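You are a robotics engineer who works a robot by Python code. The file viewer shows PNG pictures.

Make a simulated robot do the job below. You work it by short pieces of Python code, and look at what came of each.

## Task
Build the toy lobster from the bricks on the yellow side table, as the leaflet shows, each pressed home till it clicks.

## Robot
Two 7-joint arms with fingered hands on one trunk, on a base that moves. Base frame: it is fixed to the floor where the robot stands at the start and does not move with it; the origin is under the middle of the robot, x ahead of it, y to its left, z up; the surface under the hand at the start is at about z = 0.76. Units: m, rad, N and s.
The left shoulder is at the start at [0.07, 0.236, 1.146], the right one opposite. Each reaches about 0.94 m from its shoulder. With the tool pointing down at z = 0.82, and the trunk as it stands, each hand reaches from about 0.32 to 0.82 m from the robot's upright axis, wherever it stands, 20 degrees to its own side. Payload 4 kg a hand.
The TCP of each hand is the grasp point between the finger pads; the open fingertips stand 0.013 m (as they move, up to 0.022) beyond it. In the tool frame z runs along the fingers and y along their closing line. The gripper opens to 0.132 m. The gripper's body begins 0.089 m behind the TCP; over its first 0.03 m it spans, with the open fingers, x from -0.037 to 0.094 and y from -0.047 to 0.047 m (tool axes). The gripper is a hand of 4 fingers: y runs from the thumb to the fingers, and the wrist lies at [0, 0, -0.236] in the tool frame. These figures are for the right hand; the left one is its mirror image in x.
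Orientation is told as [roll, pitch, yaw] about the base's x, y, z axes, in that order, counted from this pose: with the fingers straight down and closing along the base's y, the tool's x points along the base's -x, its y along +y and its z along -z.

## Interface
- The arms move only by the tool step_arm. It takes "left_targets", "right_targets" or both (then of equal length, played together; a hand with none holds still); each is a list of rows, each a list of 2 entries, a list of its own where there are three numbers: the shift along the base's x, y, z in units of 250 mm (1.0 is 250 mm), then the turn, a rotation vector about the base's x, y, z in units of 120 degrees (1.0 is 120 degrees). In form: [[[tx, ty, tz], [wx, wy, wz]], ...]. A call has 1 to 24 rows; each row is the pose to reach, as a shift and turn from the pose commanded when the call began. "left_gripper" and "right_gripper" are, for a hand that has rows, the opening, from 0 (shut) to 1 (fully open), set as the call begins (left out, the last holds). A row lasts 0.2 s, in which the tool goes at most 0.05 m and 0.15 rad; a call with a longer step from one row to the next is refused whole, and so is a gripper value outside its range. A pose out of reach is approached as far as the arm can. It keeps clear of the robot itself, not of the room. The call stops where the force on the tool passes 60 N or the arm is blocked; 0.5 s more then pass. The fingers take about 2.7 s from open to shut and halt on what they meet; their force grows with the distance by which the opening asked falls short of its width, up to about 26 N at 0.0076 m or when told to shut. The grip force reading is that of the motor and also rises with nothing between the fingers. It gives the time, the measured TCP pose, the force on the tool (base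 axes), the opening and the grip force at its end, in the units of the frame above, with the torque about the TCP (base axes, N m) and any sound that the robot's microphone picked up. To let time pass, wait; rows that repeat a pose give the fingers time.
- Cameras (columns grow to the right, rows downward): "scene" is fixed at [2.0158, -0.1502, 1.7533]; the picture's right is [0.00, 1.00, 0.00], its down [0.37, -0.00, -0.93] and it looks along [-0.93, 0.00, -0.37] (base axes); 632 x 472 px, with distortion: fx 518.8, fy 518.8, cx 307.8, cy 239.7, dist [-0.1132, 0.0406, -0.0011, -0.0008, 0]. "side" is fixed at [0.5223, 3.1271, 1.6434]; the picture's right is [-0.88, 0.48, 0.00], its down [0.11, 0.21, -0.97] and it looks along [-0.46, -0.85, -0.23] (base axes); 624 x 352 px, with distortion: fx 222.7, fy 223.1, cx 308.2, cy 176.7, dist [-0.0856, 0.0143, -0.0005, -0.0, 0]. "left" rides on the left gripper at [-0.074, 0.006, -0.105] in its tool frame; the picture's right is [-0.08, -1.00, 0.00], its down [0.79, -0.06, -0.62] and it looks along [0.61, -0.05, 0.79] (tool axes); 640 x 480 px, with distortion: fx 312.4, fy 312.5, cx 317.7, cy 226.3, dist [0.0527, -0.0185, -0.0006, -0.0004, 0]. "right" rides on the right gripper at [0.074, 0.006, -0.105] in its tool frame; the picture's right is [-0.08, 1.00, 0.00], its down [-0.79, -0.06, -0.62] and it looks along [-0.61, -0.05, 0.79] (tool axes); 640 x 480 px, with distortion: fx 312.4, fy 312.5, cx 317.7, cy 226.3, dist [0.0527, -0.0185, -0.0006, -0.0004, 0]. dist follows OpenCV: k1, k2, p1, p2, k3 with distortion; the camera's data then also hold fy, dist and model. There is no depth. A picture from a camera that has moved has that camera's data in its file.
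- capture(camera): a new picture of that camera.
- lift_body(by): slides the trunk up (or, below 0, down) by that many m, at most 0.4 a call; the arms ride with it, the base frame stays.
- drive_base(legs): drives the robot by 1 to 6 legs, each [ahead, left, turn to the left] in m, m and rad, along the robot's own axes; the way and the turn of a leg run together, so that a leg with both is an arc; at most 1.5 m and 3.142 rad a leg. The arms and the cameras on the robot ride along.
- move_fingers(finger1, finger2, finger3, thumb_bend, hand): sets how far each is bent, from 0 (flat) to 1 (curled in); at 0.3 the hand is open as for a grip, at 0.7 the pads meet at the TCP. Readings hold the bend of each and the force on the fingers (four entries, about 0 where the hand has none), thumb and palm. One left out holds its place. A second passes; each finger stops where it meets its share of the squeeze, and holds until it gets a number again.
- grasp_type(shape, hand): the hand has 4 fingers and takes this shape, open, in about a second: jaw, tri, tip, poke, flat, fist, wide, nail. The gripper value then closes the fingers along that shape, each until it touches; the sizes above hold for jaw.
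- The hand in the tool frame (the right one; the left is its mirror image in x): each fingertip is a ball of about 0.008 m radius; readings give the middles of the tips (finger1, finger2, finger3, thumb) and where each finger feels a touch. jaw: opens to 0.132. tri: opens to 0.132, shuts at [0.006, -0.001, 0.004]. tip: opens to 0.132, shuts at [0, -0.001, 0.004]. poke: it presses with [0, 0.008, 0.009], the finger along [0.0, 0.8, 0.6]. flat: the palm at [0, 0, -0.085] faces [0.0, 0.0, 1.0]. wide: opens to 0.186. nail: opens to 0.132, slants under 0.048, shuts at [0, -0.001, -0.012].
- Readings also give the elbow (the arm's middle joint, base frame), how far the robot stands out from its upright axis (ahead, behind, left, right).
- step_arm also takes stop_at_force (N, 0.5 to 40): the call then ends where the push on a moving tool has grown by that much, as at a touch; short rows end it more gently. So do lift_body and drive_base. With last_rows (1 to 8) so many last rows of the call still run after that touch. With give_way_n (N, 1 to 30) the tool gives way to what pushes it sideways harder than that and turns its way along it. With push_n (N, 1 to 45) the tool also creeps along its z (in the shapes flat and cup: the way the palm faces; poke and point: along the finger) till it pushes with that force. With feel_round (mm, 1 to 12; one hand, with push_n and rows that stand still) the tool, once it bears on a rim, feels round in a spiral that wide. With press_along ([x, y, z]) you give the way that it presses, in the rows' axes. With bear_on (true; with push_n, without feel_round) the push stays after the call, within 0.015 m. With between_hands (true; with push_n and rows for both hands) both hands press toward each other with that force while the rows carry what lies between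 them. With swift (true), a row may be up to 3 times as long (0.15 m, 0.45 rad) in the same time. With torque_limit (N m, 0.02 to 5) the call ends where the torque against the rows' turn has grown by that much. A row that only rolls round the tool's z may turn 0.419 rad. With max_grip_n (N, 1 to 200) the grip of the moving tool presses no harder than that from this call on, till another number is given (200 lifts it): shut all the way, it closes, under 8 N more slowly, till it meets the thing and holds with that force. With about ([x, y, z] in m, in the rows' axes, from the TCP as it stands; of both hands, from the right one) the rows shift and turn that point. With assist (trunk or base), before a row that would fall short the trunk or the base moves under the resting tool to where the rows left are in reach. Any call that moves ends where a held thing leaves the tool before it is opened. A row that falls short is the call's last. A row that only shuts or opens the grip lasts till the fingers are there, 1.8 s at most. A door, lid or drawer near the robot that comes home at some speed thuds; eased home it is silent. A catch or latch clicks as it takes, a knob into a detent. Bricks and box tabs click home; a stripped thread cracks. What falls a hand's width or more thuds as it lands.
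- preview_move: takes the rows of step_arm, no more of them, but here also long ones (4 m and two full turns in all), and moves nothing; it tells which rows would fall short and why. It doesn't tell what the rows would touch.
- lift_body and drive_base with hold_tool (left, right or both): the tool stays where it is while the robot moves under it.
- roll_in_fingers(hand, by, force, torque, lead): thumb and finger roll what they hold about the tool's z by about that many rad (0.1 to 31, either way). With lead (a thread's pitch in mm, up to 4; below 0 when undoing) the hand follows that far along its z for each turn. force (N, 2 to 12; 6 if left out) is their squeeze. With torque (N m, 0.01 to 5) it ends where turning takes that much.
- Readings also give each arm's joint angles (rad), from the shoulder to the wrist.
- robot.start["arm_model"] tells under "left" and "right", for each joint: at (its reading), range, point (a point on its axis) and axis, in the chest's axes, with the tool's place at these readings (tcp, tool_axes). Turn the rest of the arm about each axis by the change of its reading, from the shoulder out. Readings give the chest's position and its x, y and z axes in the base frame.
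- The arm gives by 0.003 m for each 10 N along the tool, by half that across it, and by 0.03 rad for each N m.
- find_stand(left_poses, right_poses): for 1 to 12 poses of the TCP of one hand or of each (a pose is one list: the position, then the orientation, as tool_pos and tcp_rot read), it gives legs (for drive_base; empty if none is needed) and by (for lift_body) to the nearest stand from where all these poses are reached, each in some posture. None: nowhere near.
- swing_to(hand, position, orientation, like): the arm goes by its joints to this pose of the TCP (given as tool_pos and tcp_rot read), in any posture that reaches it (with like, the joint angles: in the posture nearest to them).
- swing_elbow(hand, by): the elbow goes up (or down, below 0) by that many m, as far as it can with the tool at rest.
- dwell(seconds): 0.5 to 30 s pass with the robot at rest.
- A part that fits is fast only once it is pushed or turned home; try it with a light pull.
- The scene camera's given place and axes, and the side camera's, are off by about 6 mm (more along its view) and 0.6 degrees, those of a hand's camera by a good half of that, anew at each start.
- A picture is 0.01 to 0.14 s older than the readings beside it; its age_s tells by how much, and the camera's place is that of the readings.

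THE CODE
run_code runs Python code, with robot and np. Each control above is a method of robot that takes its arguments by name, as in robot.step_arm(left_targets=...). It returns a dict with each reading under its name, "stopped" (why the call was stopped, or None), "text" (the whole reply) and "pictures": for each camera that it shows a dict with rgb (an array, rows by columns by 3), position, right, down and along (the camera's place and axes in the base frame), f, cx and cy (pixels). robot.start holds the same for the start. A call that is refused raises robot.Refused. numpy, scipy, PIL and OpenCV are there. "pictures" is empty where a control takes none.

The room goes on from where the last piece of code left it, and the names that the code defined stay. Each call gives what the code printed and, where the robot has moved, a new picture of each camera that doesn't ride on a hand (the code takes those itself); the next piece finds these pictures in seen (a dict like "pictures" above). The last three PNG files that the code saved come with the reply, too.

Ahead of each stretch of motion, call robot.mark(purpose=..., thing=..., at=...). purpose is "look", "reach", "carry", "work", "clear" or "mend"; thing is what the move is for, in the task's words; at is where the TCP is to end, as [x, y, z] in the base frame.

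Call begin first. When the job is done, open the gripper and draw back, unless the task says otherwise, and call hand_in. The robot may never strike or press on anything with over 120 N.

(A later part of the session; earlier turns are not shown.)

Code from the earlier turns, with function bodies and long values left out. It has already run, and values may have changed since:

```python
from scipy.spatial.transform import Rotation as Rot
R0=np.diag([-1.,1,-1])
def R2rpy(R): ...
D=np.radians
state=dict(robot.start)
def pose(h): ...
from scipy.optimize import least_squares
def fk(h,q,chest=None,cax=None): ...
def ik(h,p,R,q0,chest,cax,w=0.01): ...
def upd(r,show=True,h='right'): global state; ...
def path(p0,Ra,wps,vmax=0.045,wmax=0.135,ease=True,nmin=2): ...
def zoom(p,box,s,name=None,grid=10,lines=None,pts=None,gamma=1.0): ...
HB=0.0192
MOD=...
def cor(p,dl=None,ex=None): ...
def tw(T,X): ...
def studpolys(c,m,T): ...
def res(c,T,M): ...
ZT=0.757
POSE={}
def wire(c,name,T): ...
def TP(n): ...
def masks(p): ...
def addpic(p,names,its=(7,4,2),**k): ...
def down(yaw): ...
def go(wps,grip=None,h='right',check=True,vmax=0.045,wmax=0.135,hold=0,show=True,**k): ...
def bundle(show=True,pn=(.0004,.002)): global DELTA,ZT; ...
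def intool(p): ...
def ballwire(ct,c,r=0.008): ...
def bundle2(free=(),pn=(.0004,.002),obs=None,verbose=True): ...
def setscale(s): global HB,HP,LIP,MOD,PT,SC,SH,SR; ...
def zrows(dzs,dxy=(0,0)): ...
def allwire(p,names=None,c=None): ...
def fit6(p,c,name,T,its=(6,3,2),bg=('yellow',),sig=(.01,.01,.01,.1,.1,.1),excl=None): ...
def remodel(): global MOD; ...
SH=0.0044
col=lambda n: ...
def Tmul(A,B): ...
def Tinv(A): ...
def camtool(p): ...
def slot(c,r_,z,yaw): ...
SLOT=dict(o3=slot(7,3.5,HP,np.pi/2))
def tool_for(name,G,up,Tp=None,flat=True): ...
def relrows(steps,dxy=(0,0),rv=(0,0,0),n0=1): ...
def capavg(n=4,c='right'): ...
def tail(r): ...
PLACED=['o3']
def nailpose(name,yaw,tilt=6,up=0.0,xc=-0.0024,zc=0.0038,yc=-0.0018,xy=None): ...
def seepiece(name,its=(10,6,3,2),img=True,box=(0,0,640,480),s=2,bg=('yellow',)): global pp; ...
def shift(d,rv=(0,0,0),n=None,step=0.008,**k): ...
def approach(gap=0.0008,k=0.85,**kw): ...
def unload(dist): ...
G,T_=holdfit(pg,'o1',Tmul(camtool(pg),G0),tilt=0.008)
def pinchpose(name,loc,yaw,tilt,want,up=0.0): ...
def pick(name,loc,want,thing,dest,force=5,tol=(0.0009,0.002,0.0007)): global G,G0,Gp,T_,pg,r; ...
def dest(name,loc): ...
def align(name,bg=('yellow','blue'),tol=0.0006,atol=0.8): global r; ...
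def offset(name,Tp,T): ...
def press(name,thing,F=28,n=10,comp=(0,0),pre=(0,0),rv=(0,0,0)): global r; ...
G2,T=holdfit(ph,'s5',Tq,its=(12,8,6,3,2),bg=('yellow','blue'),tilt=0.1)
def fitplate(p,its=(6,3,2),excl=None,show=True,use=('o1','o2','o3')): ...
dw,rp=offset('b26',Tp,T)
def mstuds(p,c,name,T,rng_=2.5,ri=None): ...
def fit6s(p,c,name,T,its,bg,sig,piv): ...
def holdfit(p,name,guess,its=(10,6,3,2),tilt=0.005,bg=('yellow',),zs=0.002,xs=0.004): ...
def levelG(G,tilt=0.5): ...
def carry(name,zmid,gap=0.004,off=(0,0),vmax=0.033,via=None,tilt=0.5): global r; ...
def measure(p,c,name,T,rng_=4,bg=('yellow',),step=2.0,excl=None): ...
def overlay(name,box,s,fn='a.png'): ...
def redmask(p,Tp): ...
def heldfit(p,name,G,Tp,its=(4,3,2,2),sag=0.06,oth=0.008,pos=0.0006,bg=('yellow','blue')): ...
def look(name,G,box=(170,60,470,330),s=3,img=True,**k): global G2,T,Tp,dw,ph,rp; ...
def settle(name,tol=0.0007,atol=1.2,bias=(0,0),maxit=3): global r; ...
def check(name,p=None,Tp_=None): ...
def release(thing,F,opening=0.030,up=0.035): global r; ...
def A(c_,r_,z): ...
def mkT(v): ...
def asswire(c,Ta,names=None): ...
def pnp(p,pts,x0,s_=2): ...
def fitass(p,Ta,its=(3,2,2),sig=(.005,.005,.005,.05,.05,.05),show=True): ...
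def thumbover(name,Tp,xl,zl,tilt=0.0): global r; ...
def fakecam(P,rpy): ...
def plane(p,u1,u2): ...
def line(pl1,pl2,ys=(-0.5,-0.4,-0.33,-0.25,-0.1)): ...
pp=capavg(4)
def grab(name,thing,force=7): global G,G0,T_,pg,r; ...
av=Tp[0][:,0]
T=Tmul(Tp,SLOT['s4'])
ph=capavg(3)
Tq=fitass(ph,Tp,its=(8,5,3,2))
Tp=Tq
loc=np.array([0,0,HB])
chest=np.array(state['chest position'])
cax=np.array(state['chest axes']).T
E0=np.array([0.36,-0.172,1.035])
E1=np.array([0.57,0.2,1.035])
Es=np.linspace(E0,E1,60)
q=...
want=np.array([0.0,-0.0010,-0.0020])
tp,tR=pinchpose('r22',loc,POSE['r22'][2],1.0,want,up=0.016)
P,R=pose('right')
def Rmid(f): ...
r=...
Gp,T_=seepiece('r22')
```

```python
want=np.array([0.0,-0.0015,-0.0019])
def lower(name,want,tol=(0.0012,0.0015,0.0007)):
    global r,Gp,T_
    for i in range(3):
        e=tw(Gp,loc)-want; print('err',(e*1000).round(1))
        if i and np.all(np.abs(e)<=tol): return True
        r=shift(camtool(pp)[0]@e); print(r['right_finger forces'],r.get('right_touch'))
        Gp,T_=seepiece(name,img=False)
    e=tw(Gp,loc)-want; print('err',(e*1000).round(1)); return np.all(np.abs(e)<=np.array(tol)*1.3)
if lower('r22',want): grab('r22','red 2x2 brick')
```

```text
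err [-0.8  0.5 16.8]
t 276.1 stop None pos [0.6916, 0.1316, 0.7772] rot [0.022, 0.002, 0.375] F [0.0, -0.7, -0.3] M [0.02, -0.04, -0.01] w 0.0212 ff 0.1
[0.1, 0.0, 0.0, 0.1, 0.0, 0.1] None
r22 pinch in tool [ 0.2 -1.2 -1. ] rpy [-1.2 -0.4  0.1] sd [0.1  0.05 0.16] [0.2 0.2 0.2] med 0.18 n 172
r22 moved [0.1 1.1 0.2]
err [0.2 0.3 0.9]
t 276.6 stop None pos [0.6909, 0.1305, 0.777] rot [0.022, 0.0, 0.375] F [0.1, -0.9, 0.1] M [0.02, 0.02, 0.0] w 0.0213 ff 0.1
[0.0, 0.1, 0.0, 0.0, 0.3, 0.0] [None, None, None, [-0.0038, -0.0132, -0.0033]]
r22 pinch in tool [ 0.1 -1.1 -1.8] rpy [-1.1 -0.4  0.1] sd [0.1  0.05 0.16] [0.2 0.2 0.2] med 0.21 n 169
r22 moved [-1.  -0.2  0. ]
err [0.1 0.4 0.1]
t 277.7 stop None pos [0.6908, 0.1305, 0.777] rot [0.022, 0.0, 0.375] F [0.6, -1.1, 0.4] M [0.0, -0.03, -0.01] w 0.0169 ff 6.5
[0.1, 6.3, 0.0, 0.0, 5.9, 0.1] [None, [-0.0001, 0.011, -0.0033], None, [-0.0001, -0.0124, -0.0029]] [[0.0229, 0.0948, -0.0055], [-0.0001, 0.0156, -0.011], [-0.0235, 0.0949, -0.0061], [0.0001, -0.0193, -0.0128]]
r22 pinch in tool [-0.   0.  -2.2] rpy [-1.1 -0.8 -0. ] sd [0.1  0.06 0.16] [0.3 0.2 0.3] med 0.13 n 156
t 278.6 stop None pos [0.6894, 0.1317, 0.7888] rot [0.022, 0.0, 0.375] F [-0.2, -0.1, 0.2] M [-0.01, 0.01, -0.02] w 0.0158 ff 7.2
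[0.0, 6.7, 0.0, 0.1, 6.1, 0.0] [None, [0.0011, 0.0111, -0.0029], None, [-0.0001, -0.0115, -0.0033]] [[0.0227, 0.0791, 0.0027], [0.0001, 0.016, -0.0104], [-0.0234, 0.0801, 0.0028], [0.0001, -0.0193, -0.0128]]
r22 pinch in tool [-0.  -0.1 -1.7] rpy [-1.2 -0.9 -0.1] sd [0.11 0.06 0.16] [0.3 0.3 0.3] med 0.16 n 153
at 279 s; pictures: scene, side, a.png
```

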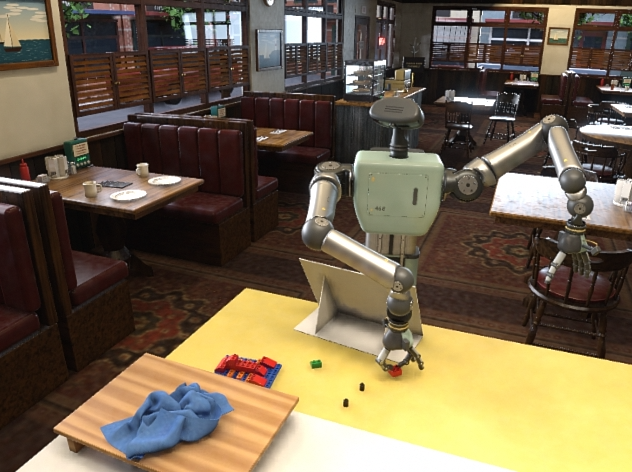

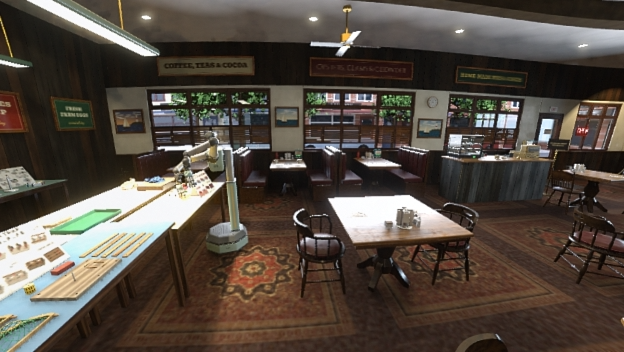

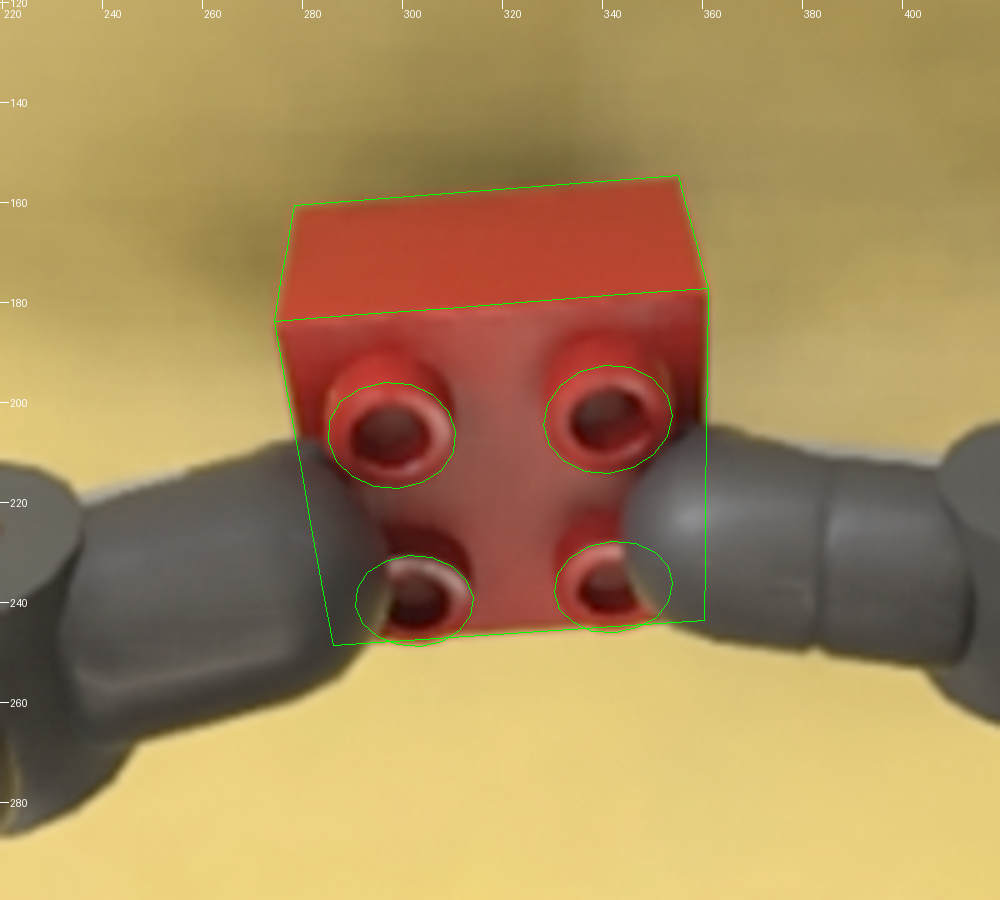

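```python
tp,tR=tool_for('r22',G,SH+0.0045); tp=tp+TP('plate')[0]@np.r_[0.005,0,0]; print(tp,np.degrees(R2rpy(tR)))
P,R=pose('right')
wps=[(np.r_[P[:2]+(tp[:2]-P[:2])*0.12,0.822],Rmid(0.1)),(np.r_[P[:2]+(tp[:2]-P[:2])*0.9,0.828],tR),(np.r_[P[:2]+(tp[:2]-P[:2])*0.985,0.824],tR),(tp,tR)]
r=go(wps,vmax=0.036); print(r['right_finger forces'],r.get('right_touch'),r['right_fingertips'])
look('r22',G,box=(140,40,500,340),s=3)
```

```text
[ 0.6686 -0.3413  0.8176] [ 1.2267  0.895  75.0217]
t 282.7 stop None pos [0.6712, -0.3425, 0.8179] rot [0.021, 0.017, 1.307] F [0.3, 0.5, -0.2] M [-0.03, -0.01, 0.0] w 0.0158 ff 6.9
[0.0, 7.2, 0.0, 0.1, 6.0, 0.1] [None, [0.0003, 0.0113, -0.0027], None, [0.0007, -0.0119, -0.0034]] [[0.0227, 0.0784, 0.0037], [0.0, 0.0154, -0.0106], [-0.0232, 0.0783, 0.0033], [0.0001, -0.0193, -0.0128]]
plate [ 0.6712 -0.3328  0.7607] [-0.05 -0.1  74.84] sd [0.04 0.06 0.06] med 0.12 n 438
r22 pinch in tool [ 0.1 -0.2 -1.8] rpy [-1.2 -0.1  0. ] med 0.24 n 81
r22 off slot: pinch [ 5.59 -2.34  9.01] base [ 5.25 -2.29  9.01] low 8.7 rpy [0.14 1.03 0.06]
at 283 s; pictures: scene, side, a.png
```

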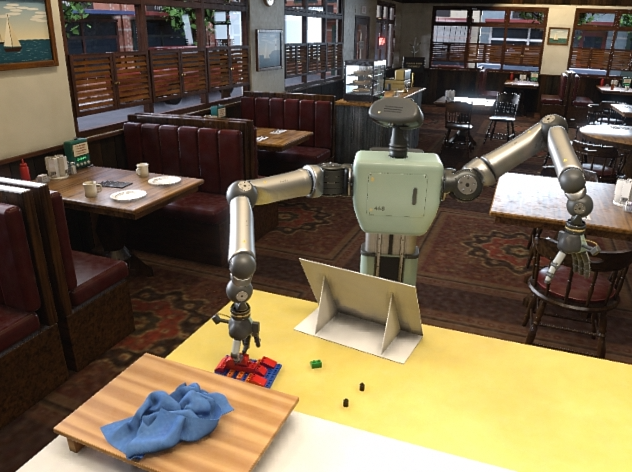

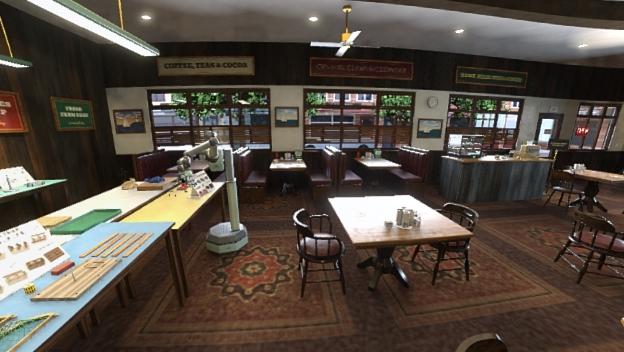

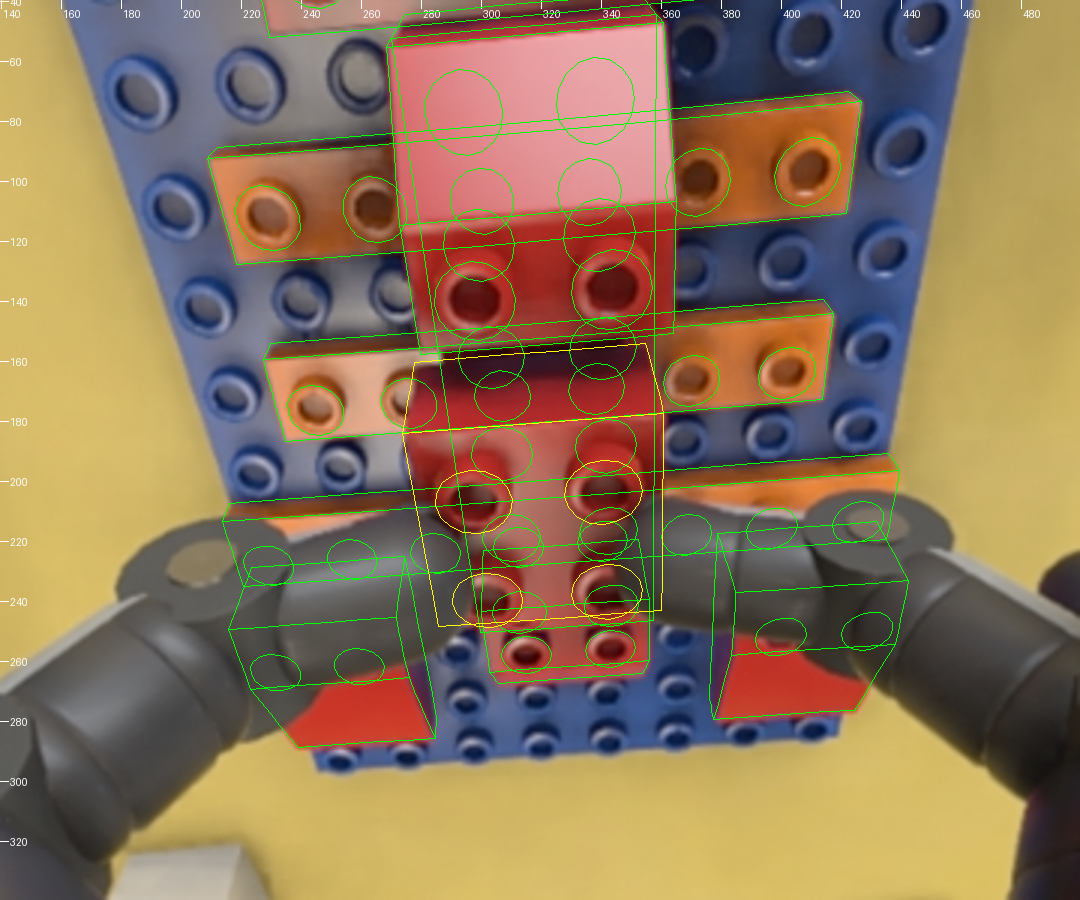

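```python
av=Tp[0][:,0]; bv=Tp[0][:,1]
r=shift(-dw+av*0.0008+np.array([0,0,SH+0.0009]),rv=bv*D(-0.8),step=0.004)
look('r22',G2,img=False)
e=dw-av*0.0002
if np.linalg.norm(e[:2])>0.0007 or dw[2]>0.0065: ok=settle('r22',bias=(0.0002,0)); print(ok)
c=cor(ph); zoom(ph,(220,100,440,300),5,'a.png',grid=20,gamma=0.8,lines=[(l,(255,255,0)) for l in wire(c,'r22',T)]+wire(c,'s4',Tmul(Tp,SLOT['s4']))); print(state['right_finger forces'],state['right_contact_force'])
```

```text
t 283.6 stop None pos [0.6664, -0.3457, 0.8143] rot [0.019, 0.002, 1.307] F [-0.2, -0.2, 0.1] M [-0.01, -0.02, 0.01] w 0.0158 ff 6.9
plate [ 0.6708 -0.3326  0.7604] [-0.03 -0.11 74.78] sd [0.04 0.06 0.06] med 0.11 n 408
r22 pinch in tool [ 0.2 -0.1 -2.1] rpy [-1.1  0.1  0. ] med 0.19 n 93
r22 off slot: pinch [1.41 0.8  5.23] base [1.3  0.82 5.23] low 5.1 rpy [0.06 0.32 0.09]
t 284.2 stop None pos [0.6656, -0.3468, 0.813] rot [0.019, 0.002, 1.307] F [0.1, 0.3, 0.1] M [0.01, 0.04, -0.03] w 0.0158 ff 7.2
plate [ 0.6709 -0.332   0.7614] [-0.06 -0.09 74.86] sd [0.04 0.06 0.06] med 0.10 n 391
r22 pinch in tool [ 0.3 -0.2 -2.1] rpy [-1.1  0.2  0. ] med 0.18 n 91
r22 off slot: pinch [0.13 0.55 4.25] base [-0.02  0.57  4.26] low 4.1 rpy [0.07 0.46 0.11]
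True
[0.0, 7.1, 0.0, 0.1, 6.0, 0.0] [0.1, 0.3, 0.1]
at 284 s; pictures: scene, side, a.png
```

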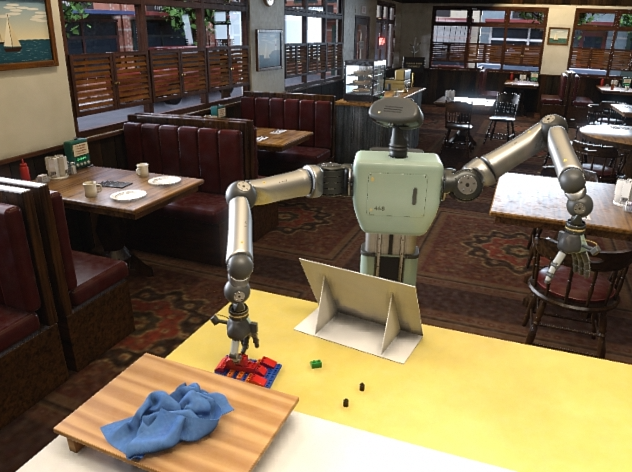

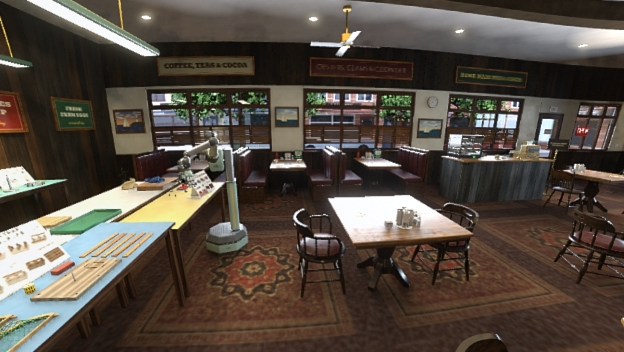

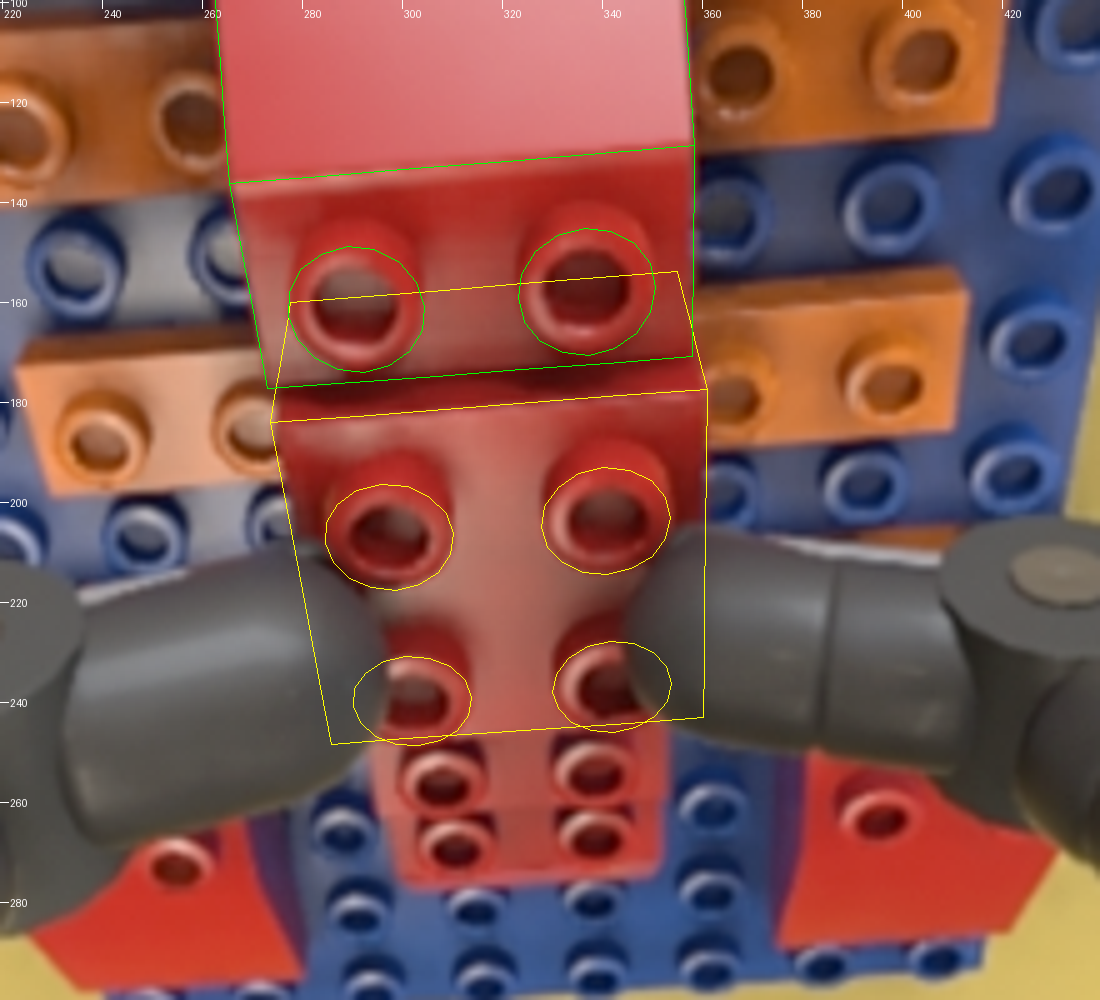

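```python
press('r22','red 2x2 brick',F=22,n=8,pre=(-bv*0.0004+av*0.0002)[:2])
print(r['right_fingertips'])
ph=capavg(3); Tp,_=fitplate(ph); check('r22')
T=Tmul(Tp,SLOT['r22']); c=cor(ph)
zoom(ph,(220,100,440,300),5,'a.png',grid=20,gamma=0.8,lines=[(l,(255,255,0)) for l in wire(c,'r22',T)]+wire(c,'s4',Tmul(Tp,SLOT['s4'])))
```

```text
t 286.0 stop None pos [0.6685, -0.3462, 0.806] rot [0.013, 0.003, 1.302] F [-2.3, -2.2, 20.7] M [0.0, 0.01, -0.04] w 0.0209 ff 7.0
[0.0, 21.0, 0.0, 0.0, 20.1, 0.1] [None, [0.0, 0.0132, -0.0052], None, [-0.0009, -0.0121, -0.0051]]
['heard: click']
[[0.0227, 0.0784, 0.0037], [0.0004, 0.0184, -0.0115], [-0.0232, 0.0783, 0.0033], [0.0003, -0.0178, -0.0144]]
plate [ 0.6698 -0.3337  0.7612] [-0.07 -0.05 74.83] sd [0.04 0.06 0.05] med 0.09 n 385
r22 pinch in tool [ 0.5  1.4 -5.1] rpy [-0.6  0.3  0.2] med 0.20 n 89
r22 off slot: pinch [-0.18 -0.01  0.05] base [-0.37  0.02  0.05] low -0.1 rpy [0.11 0.56 0.28]
at 286 s; pictures: scene, side, a.png
```

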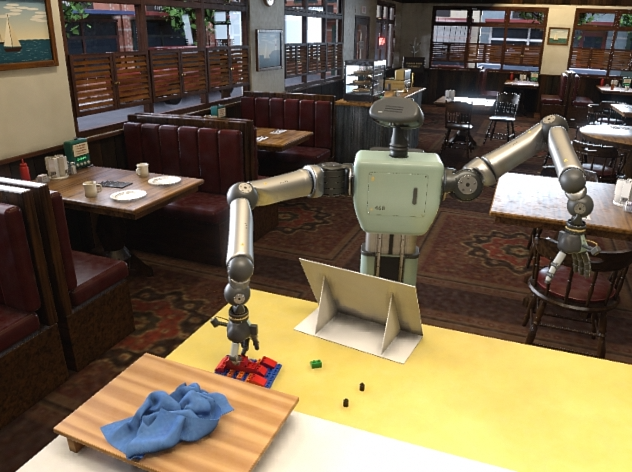

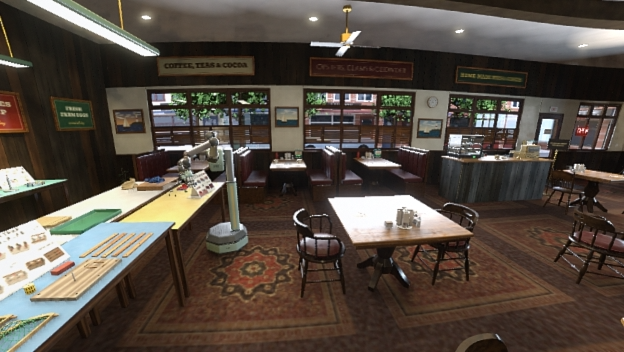

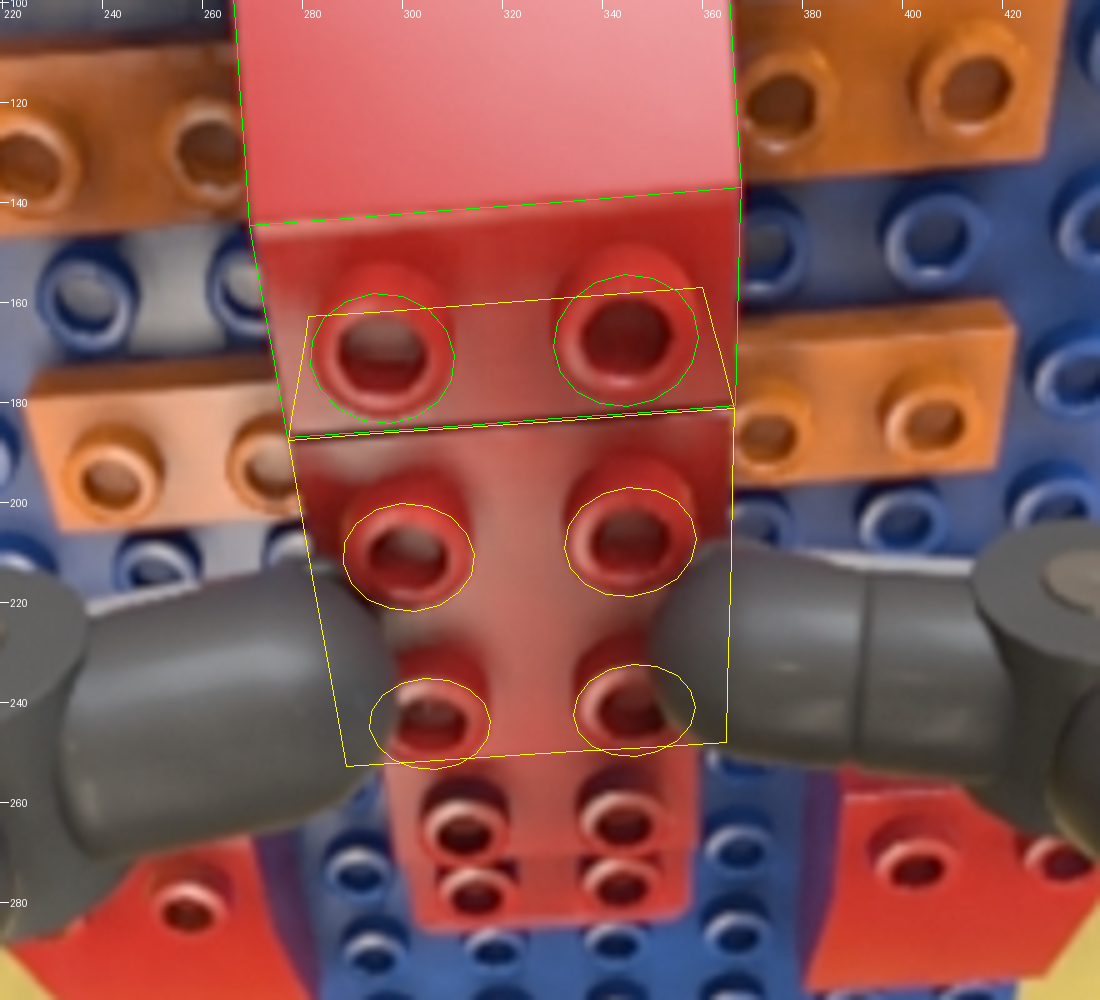

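```python
PLACED.append('r22')
P,R=pose('right'); robot.mark(purpose='clear',thing='red 2x2 brick',at=(P+[0,0,0.025]).tolist())
r=unload(0.0115); print(r['right_finger forces'],r.get('right_touch'))
r=upd(robot.step_arm(right_targets=zrows([0.0,0.002,0.010,0.020]),right_gripper=0.036/0.132)); print(r['right_finger forces'],r.get('right_touch'),r['right_fingertips'])
ph=capavg(3); Tq=fitass(ph,Tp,its=(8,5,3,2))
assert max(r['right_finger forces'])<0.8 and abs(Tq[1][2]-ZT)<0.004
POSE['plate']=np.array([Tq[1][0],Tq[1][1],np.arctan2(Tq[0][1,0],Tq[0][0,0])])
Tp=Tq; zoom(ph,(120,0,520,330),3,'b.png',grid=20,gamma=0.8)
name='k2'; loc=np.array([0,0,HB]); want=np.array([0.0,-0.0005,-0.0019]); YW=POSE['plate'][2]-np.pi/2
POSE['k2'][2]=YW; POSE['k1'][2]=YW
tp,tR=pinchpose('k2',loc,YW,1.2,want,up=0.016)
robot.mark(purpose='reach',thing='black round eye',at=(tp-[0,0,0.016]).round(4).tolist())
P,R=pose('right')
r=go([(np.r_[P[:2]+(tp[:2]-P[:2])*0.15,0.835],Rmid(0.15)),(np.r_[P[:2]+(tp[:2]-P[:2])*0.94,0.814],tR),(tp,tR)],grip=0.0105,vmax=0.036)
print(r['right_finger forces'],r.get('right_touch'),r['right_fingertips'],r['right_elbow'])
Gp,T_=seepiece('k2',box=(160,60,480,320),s=4)
```

```text
t 286.9 stop None pos [0.6682, -0.3466, 0.8072] rot [0.018, 0.002, 1.305] F [-1.0, -0.5, 2.5] M [0.01, 0.03, -0.04] w 0.0177 ff 7.3
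[0.0, 10.5, 0.0, 0.0, 9.4, 0.1] [None, [0.0005, 0.0124, -0.0035], None, [-0.0008, -0.0119, -0.0043]]
t 289.1 stop None pos [0.6653, -0.3471, 0.8275] rot [0.018, 0.002, 1.305] F [0.5, -0.5, 0.6] M [-0.04, -0.02, -0.01] w 0.0366 ff 0.1
[0.1, 0.0, 0.0, 0.0, 0.1, 0.0] None [[0.023, 0.1017, -0.0125], [0.0, 0.0263, -0.0106], [-0.023, 0.1013, -0.0109], [0.0003, -0.0279, -0.0123]]
assembly [ 0.6714 -0.3321  0.7623] [ 0.03 -0.04 74.73] med 0.20 n 764
t 292.4 stop None pos [0.8297, -0.0289, 0.7927] rot [0.019, 0.003, -0.264] F [-0.2, -0.5, 0.3] M [-0.02, -0.02, -0.01] w 0.011 ff 0.0
[0.0, 0.1, 0.1, 0.0, 0.0, 0.1] None [[0.0228, 0.0994, -0.009], [-0.0001, 0.0129, -0.0113], [-0.023, 0.1033, -0.0128], [-0.0002, -0.0152, -0.0131]] [0.564, -0.1096, 1.1918]
k2 pinch in tool [ 0.6 -2.9 14.9] rpy [-1.  -0.3 -2.7] sd [0.18 0.07 0.32] [0.1 0.2 1.9] med 0.12 n 62
k2 moved [-0.6 -1.  -1.9]
at 292 s; pictures: scene, side, b.png, a.png
```

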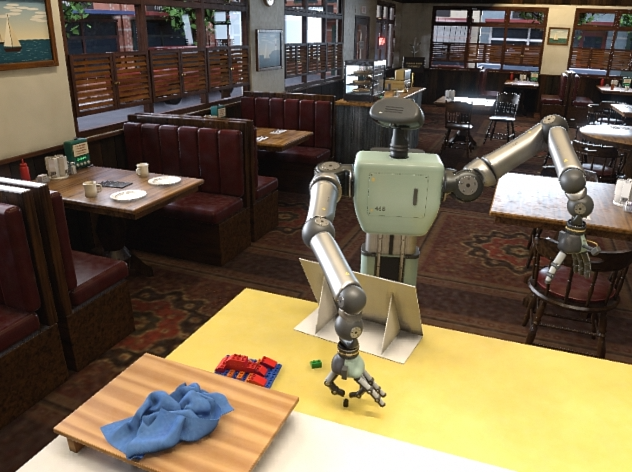

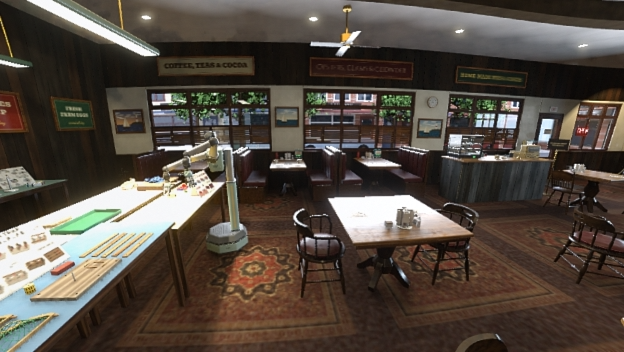

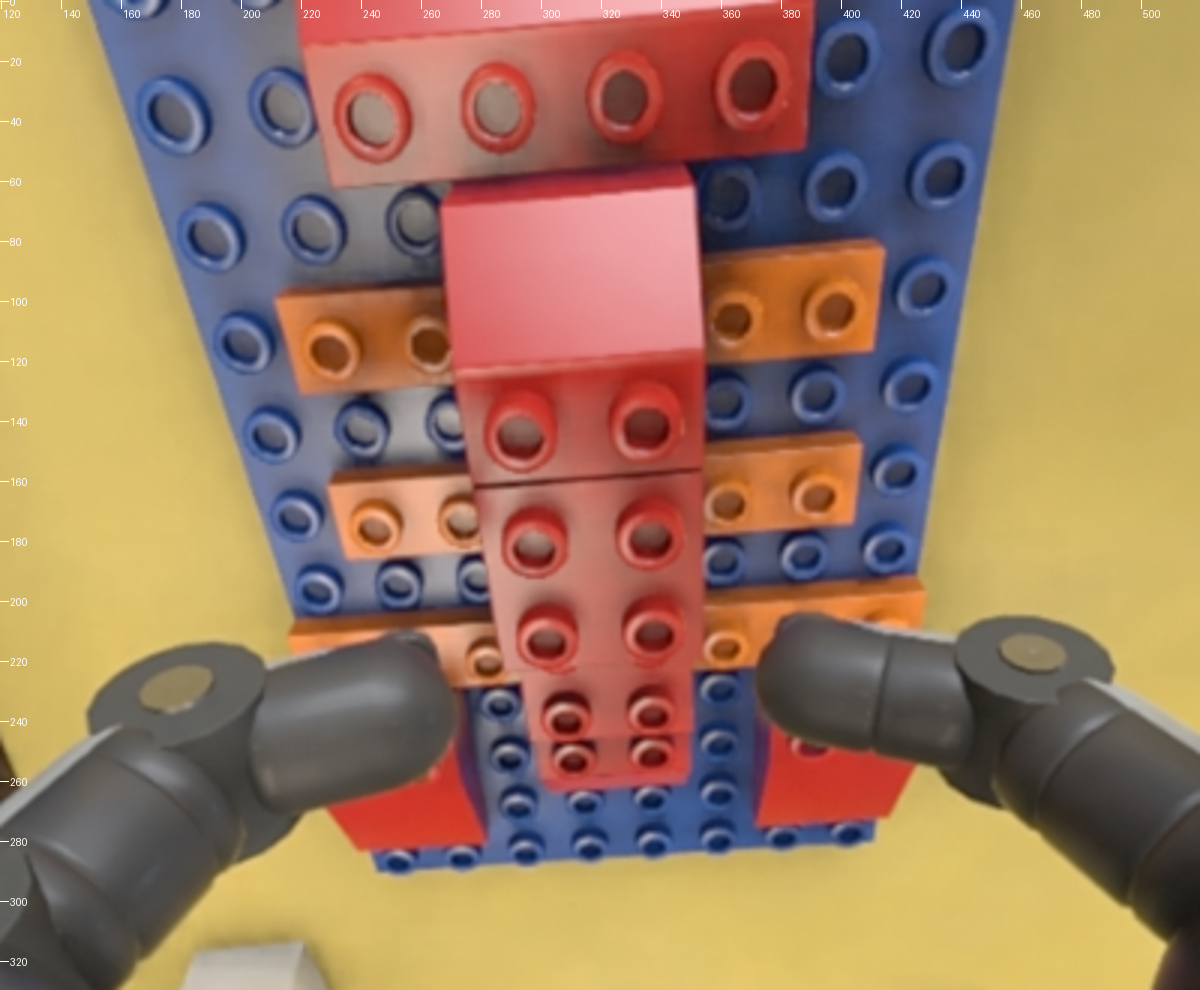

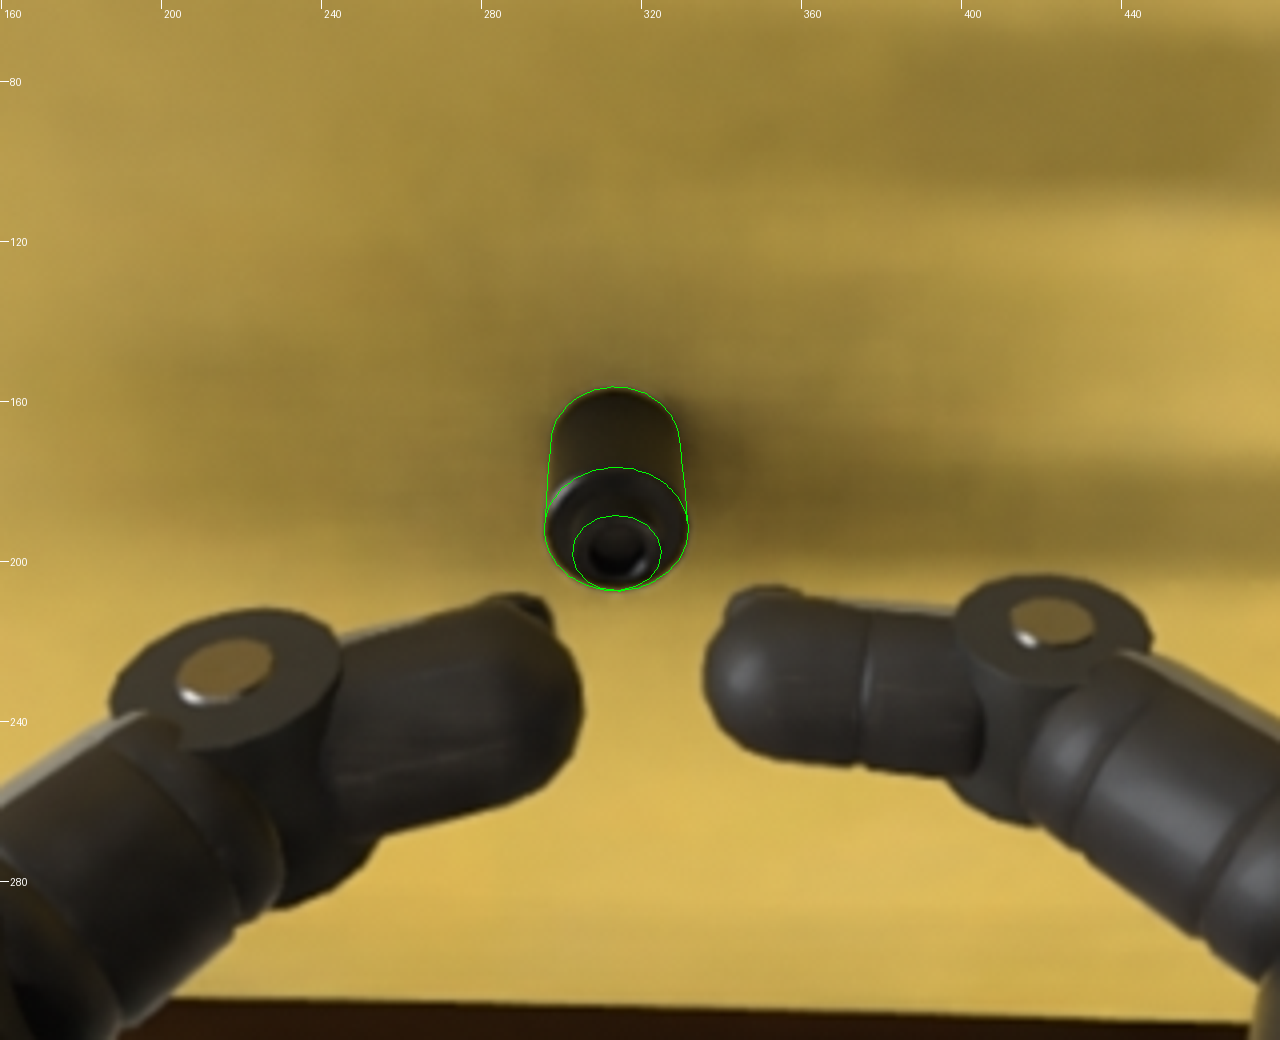

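```python
want=np.array([0.0,-0.0006,-0.0016])
e=tw(Gp,loc)-want
r=shift(camtool(pp)[0]@(e-[0,0,0.0005]),right_gripper=0.0075/0.132); print(r['right_finger forces'],r.get('right_touch'),r['right_fingertips'])
Gp,T_=seepiece('k2',box=(240,130,400,280),s=7)
```

```text
t 293.5 stop None pos [0.8286, -0.0298, 0.7767] rot [0.019, 0.001, -0.262] F [0.1, 0.0, 1.3] M [-0.04, -0.01, 0.01] w 0.0078 ff 0.0
[0.0, 0.1, 0.0, 0.0, 1.5, 0.0] [None, None, None, [-0.0007, -0.0074, -0.0029]] [[0.0229, 0.1019, -0.0122], [0.0003, 0.0101, -0.0111], [-0.0232, 0.1022, -0.0121], [0.0001, -0.0143, -0.0117]]
k2 pinch in tool [-0.9 -1.3  0.1] rpy [-1.  -0.1 -4.4] sd [0.28 0.11 0.55] [0.1 0.2 2. ] med 0.13 n 42
k2 moved [ 1.2  0.  -2.2]
at 293 s; pictures: scene, side, a.png
```

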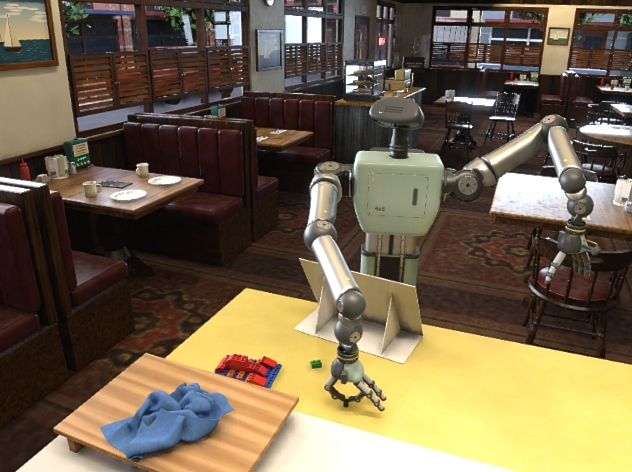

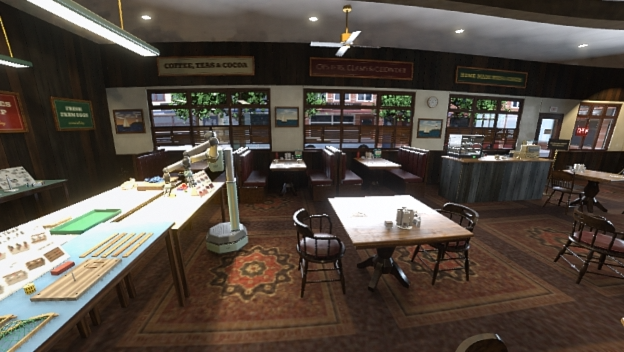

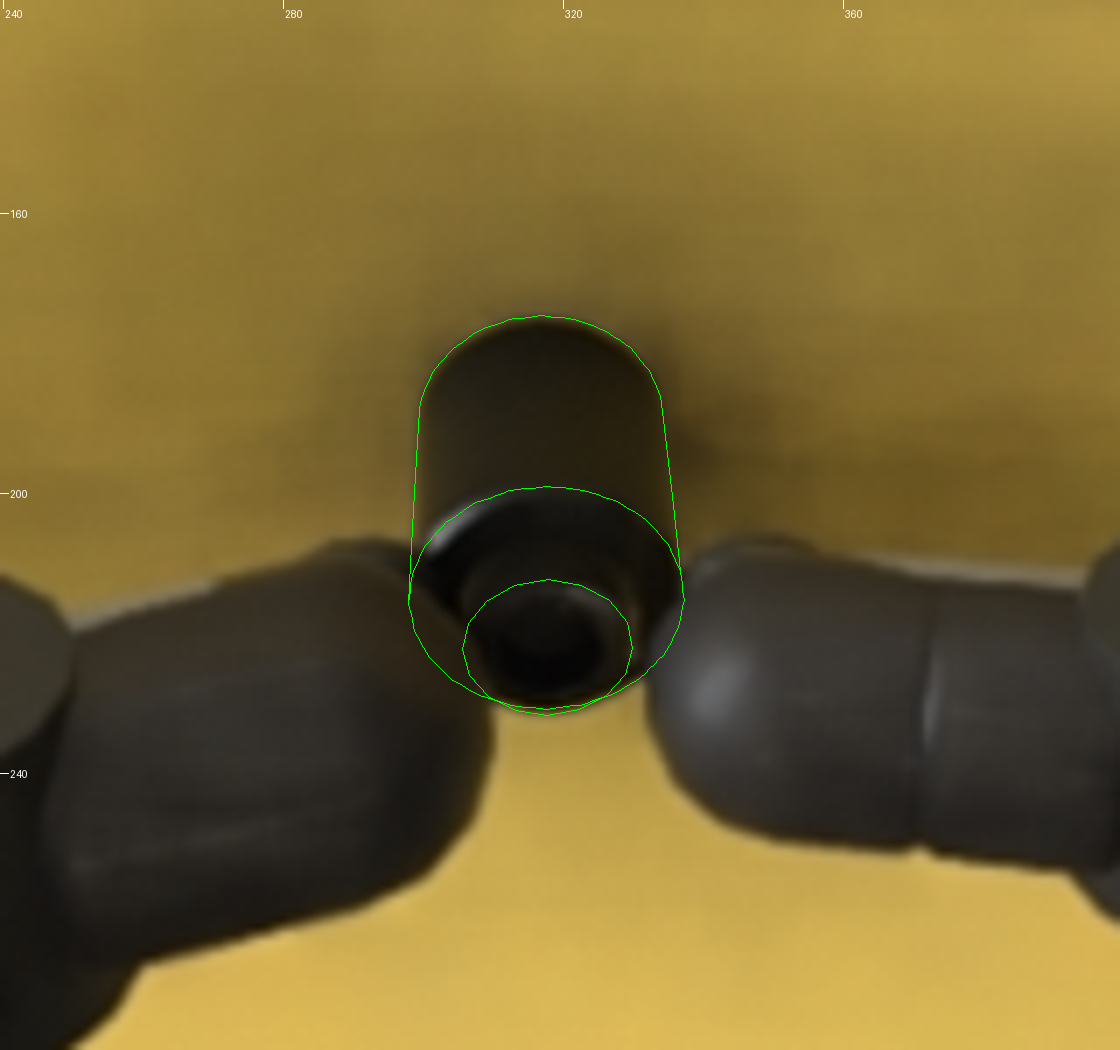

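```python
V0={n:MOD[n]['V'].copy() for n in('k1','k2')}
for f in (1.0,0.98,0.965,0.95):
    MOD['k2']['V']=V0['k2']*[f,f,1]
    print(f,end=' '); Gx,Tx=holdfit(pp,'k2',T_,its=(3,2,2),tilt=0.003,zs=0.005)
```

```text
1.0 k2 pinch in tool [-1.  -1.3  0.3] rpy [-1.1 -0.2 -4.3] sd [0.34 0.13 0.66] [0.1 0.2 2. ] med 0.14 n 42
0.98 k2 pinch in tool [ 0.3 -1.2 -1.8] rpy [-1.  -0.2 -4.7] sd [0.32 0.12 0.63] [0.2 0.2 2. ] med 0.13 n 42
0.965 k2 pinch in tool [ 1.9 -1.1 -4.7] rpy [-1.  -0.1 -3.7] sd [0.32 0.12 0.63] [0.2 0.2 2. ] med 0.13 n 41
0.95 k2 pinch in tool [ 3.1 -1.  -6.5] rpy [-0.9 -0.1 -2.9] sd [0.39 0.14 0.74] [0.2 0.2 2.1] med 0.14 n 40
at 293 s; pictures: none, as the robot has not moved
```

```python
for n in('k1','k2'): MOD[n]['V']=V0[n]*[0.976,0.976,1]
Gp,T_=holdfit(pp,'k2',T_,its=(3,2,2),tilt=0.003,zs=0.005)
def eyefit(p,name,G,zs=0.0006,tilt=0.05,its=(3,2,2),bg=('yellow',)):
    """outline only, prior on the pinch point in the tool"""
    c=cor(p); Tt=camtool(p); P0=tw(G,loc); v=np.zeros(6); sig=np.array([0.001,0.001,zs,tilt,tilt,0.001])
    def mkG(v):
        R_=Rot.from_rotvec(v[3:]).as_matrix()@G[0]; return (R_,P0+v[:3]-R_@loc)
    for r_ in its:
        M=measure(p,c,name,Tmul(Tt,mkG(v)),r_,bg,step=1.0)
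        def f(v):
            e=res(c,Tmul(Tt,mkG(v)),M); e=np.sign(e)*np.sqrt(0.25*np.log1p(e*e/0.25))
            return np.r_[e/0.3*min(1,np.sqrt(30/len(e))),v/sig]
        v=least_squares(f,v,x_scale=[.001]*3+[.01]*3).x
    G_=mkG(v); e=res(c,Tmul(Tt,G_),M)
    print(name,'top in tool',(tw(G_,loc)*1000).round(1),'base',(G_[1]*1000).round(1),'rpy',np.degrees(Rot.from_matrix(R0@G_[0]).as_euler('xyz')).round(1),'med %.2f n %d'%(np.median(abs(e)),len(e)))
    return G_,Tmul(Tt,G_)
r=upd(robot.step_arm(right_targets=zrows([0.0004]),right_gripper=0.0,max_grip_n=6)); print(r['right_finger forces'],r.get('right_touch'),r['right_fingertips'])
import time; time.sleep(0.6)
pg=capavg(3); G0,T_=eyefit(pg,'k2',Gp)
zoom(pg,(240,130,400,280),7,'a.png',grid=20,gamma=0.6,lines=wire(cor(pg),'k2',T_))
```

```text
k2 pinch in tool [ 0.6 -1.2 -2.3] rpy [-1.  -0.2 -4.7] sd [0.32 0.12 0.62] [0.2 0.2 2. ] med 0.13 n 43
t 295.3 stop None pos [0.8288, -0.0313, 0.7762] rot [0.019, 0.001, -0.262] F [-0.2, 0.3, 0.9] M [0.0, 0.03, 0.01] w 0.0047 ff 5.8
[0.1, 5.3, 0.0, 0.0, 4.9, 0.1] [None, [0.0007, 0.0047, -0.005], None, [0.0006, -0.0047, -0.0056]] [[0.0231, 0.0796, 0.0032], [-0.0002, 0.0102, -0.0114], [-0.0233, 0.0808, 0.0023], [-0.0005, -0.0121, -0.013]]
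k2 top in tool [ 0.1 -0.4 -2.4] base [ 0.6 -0.5 16.6] rpy [-0.3  1.7 -4.7] med 0.12 n 67
at 295 s; pictures: scene, side, a.png
```

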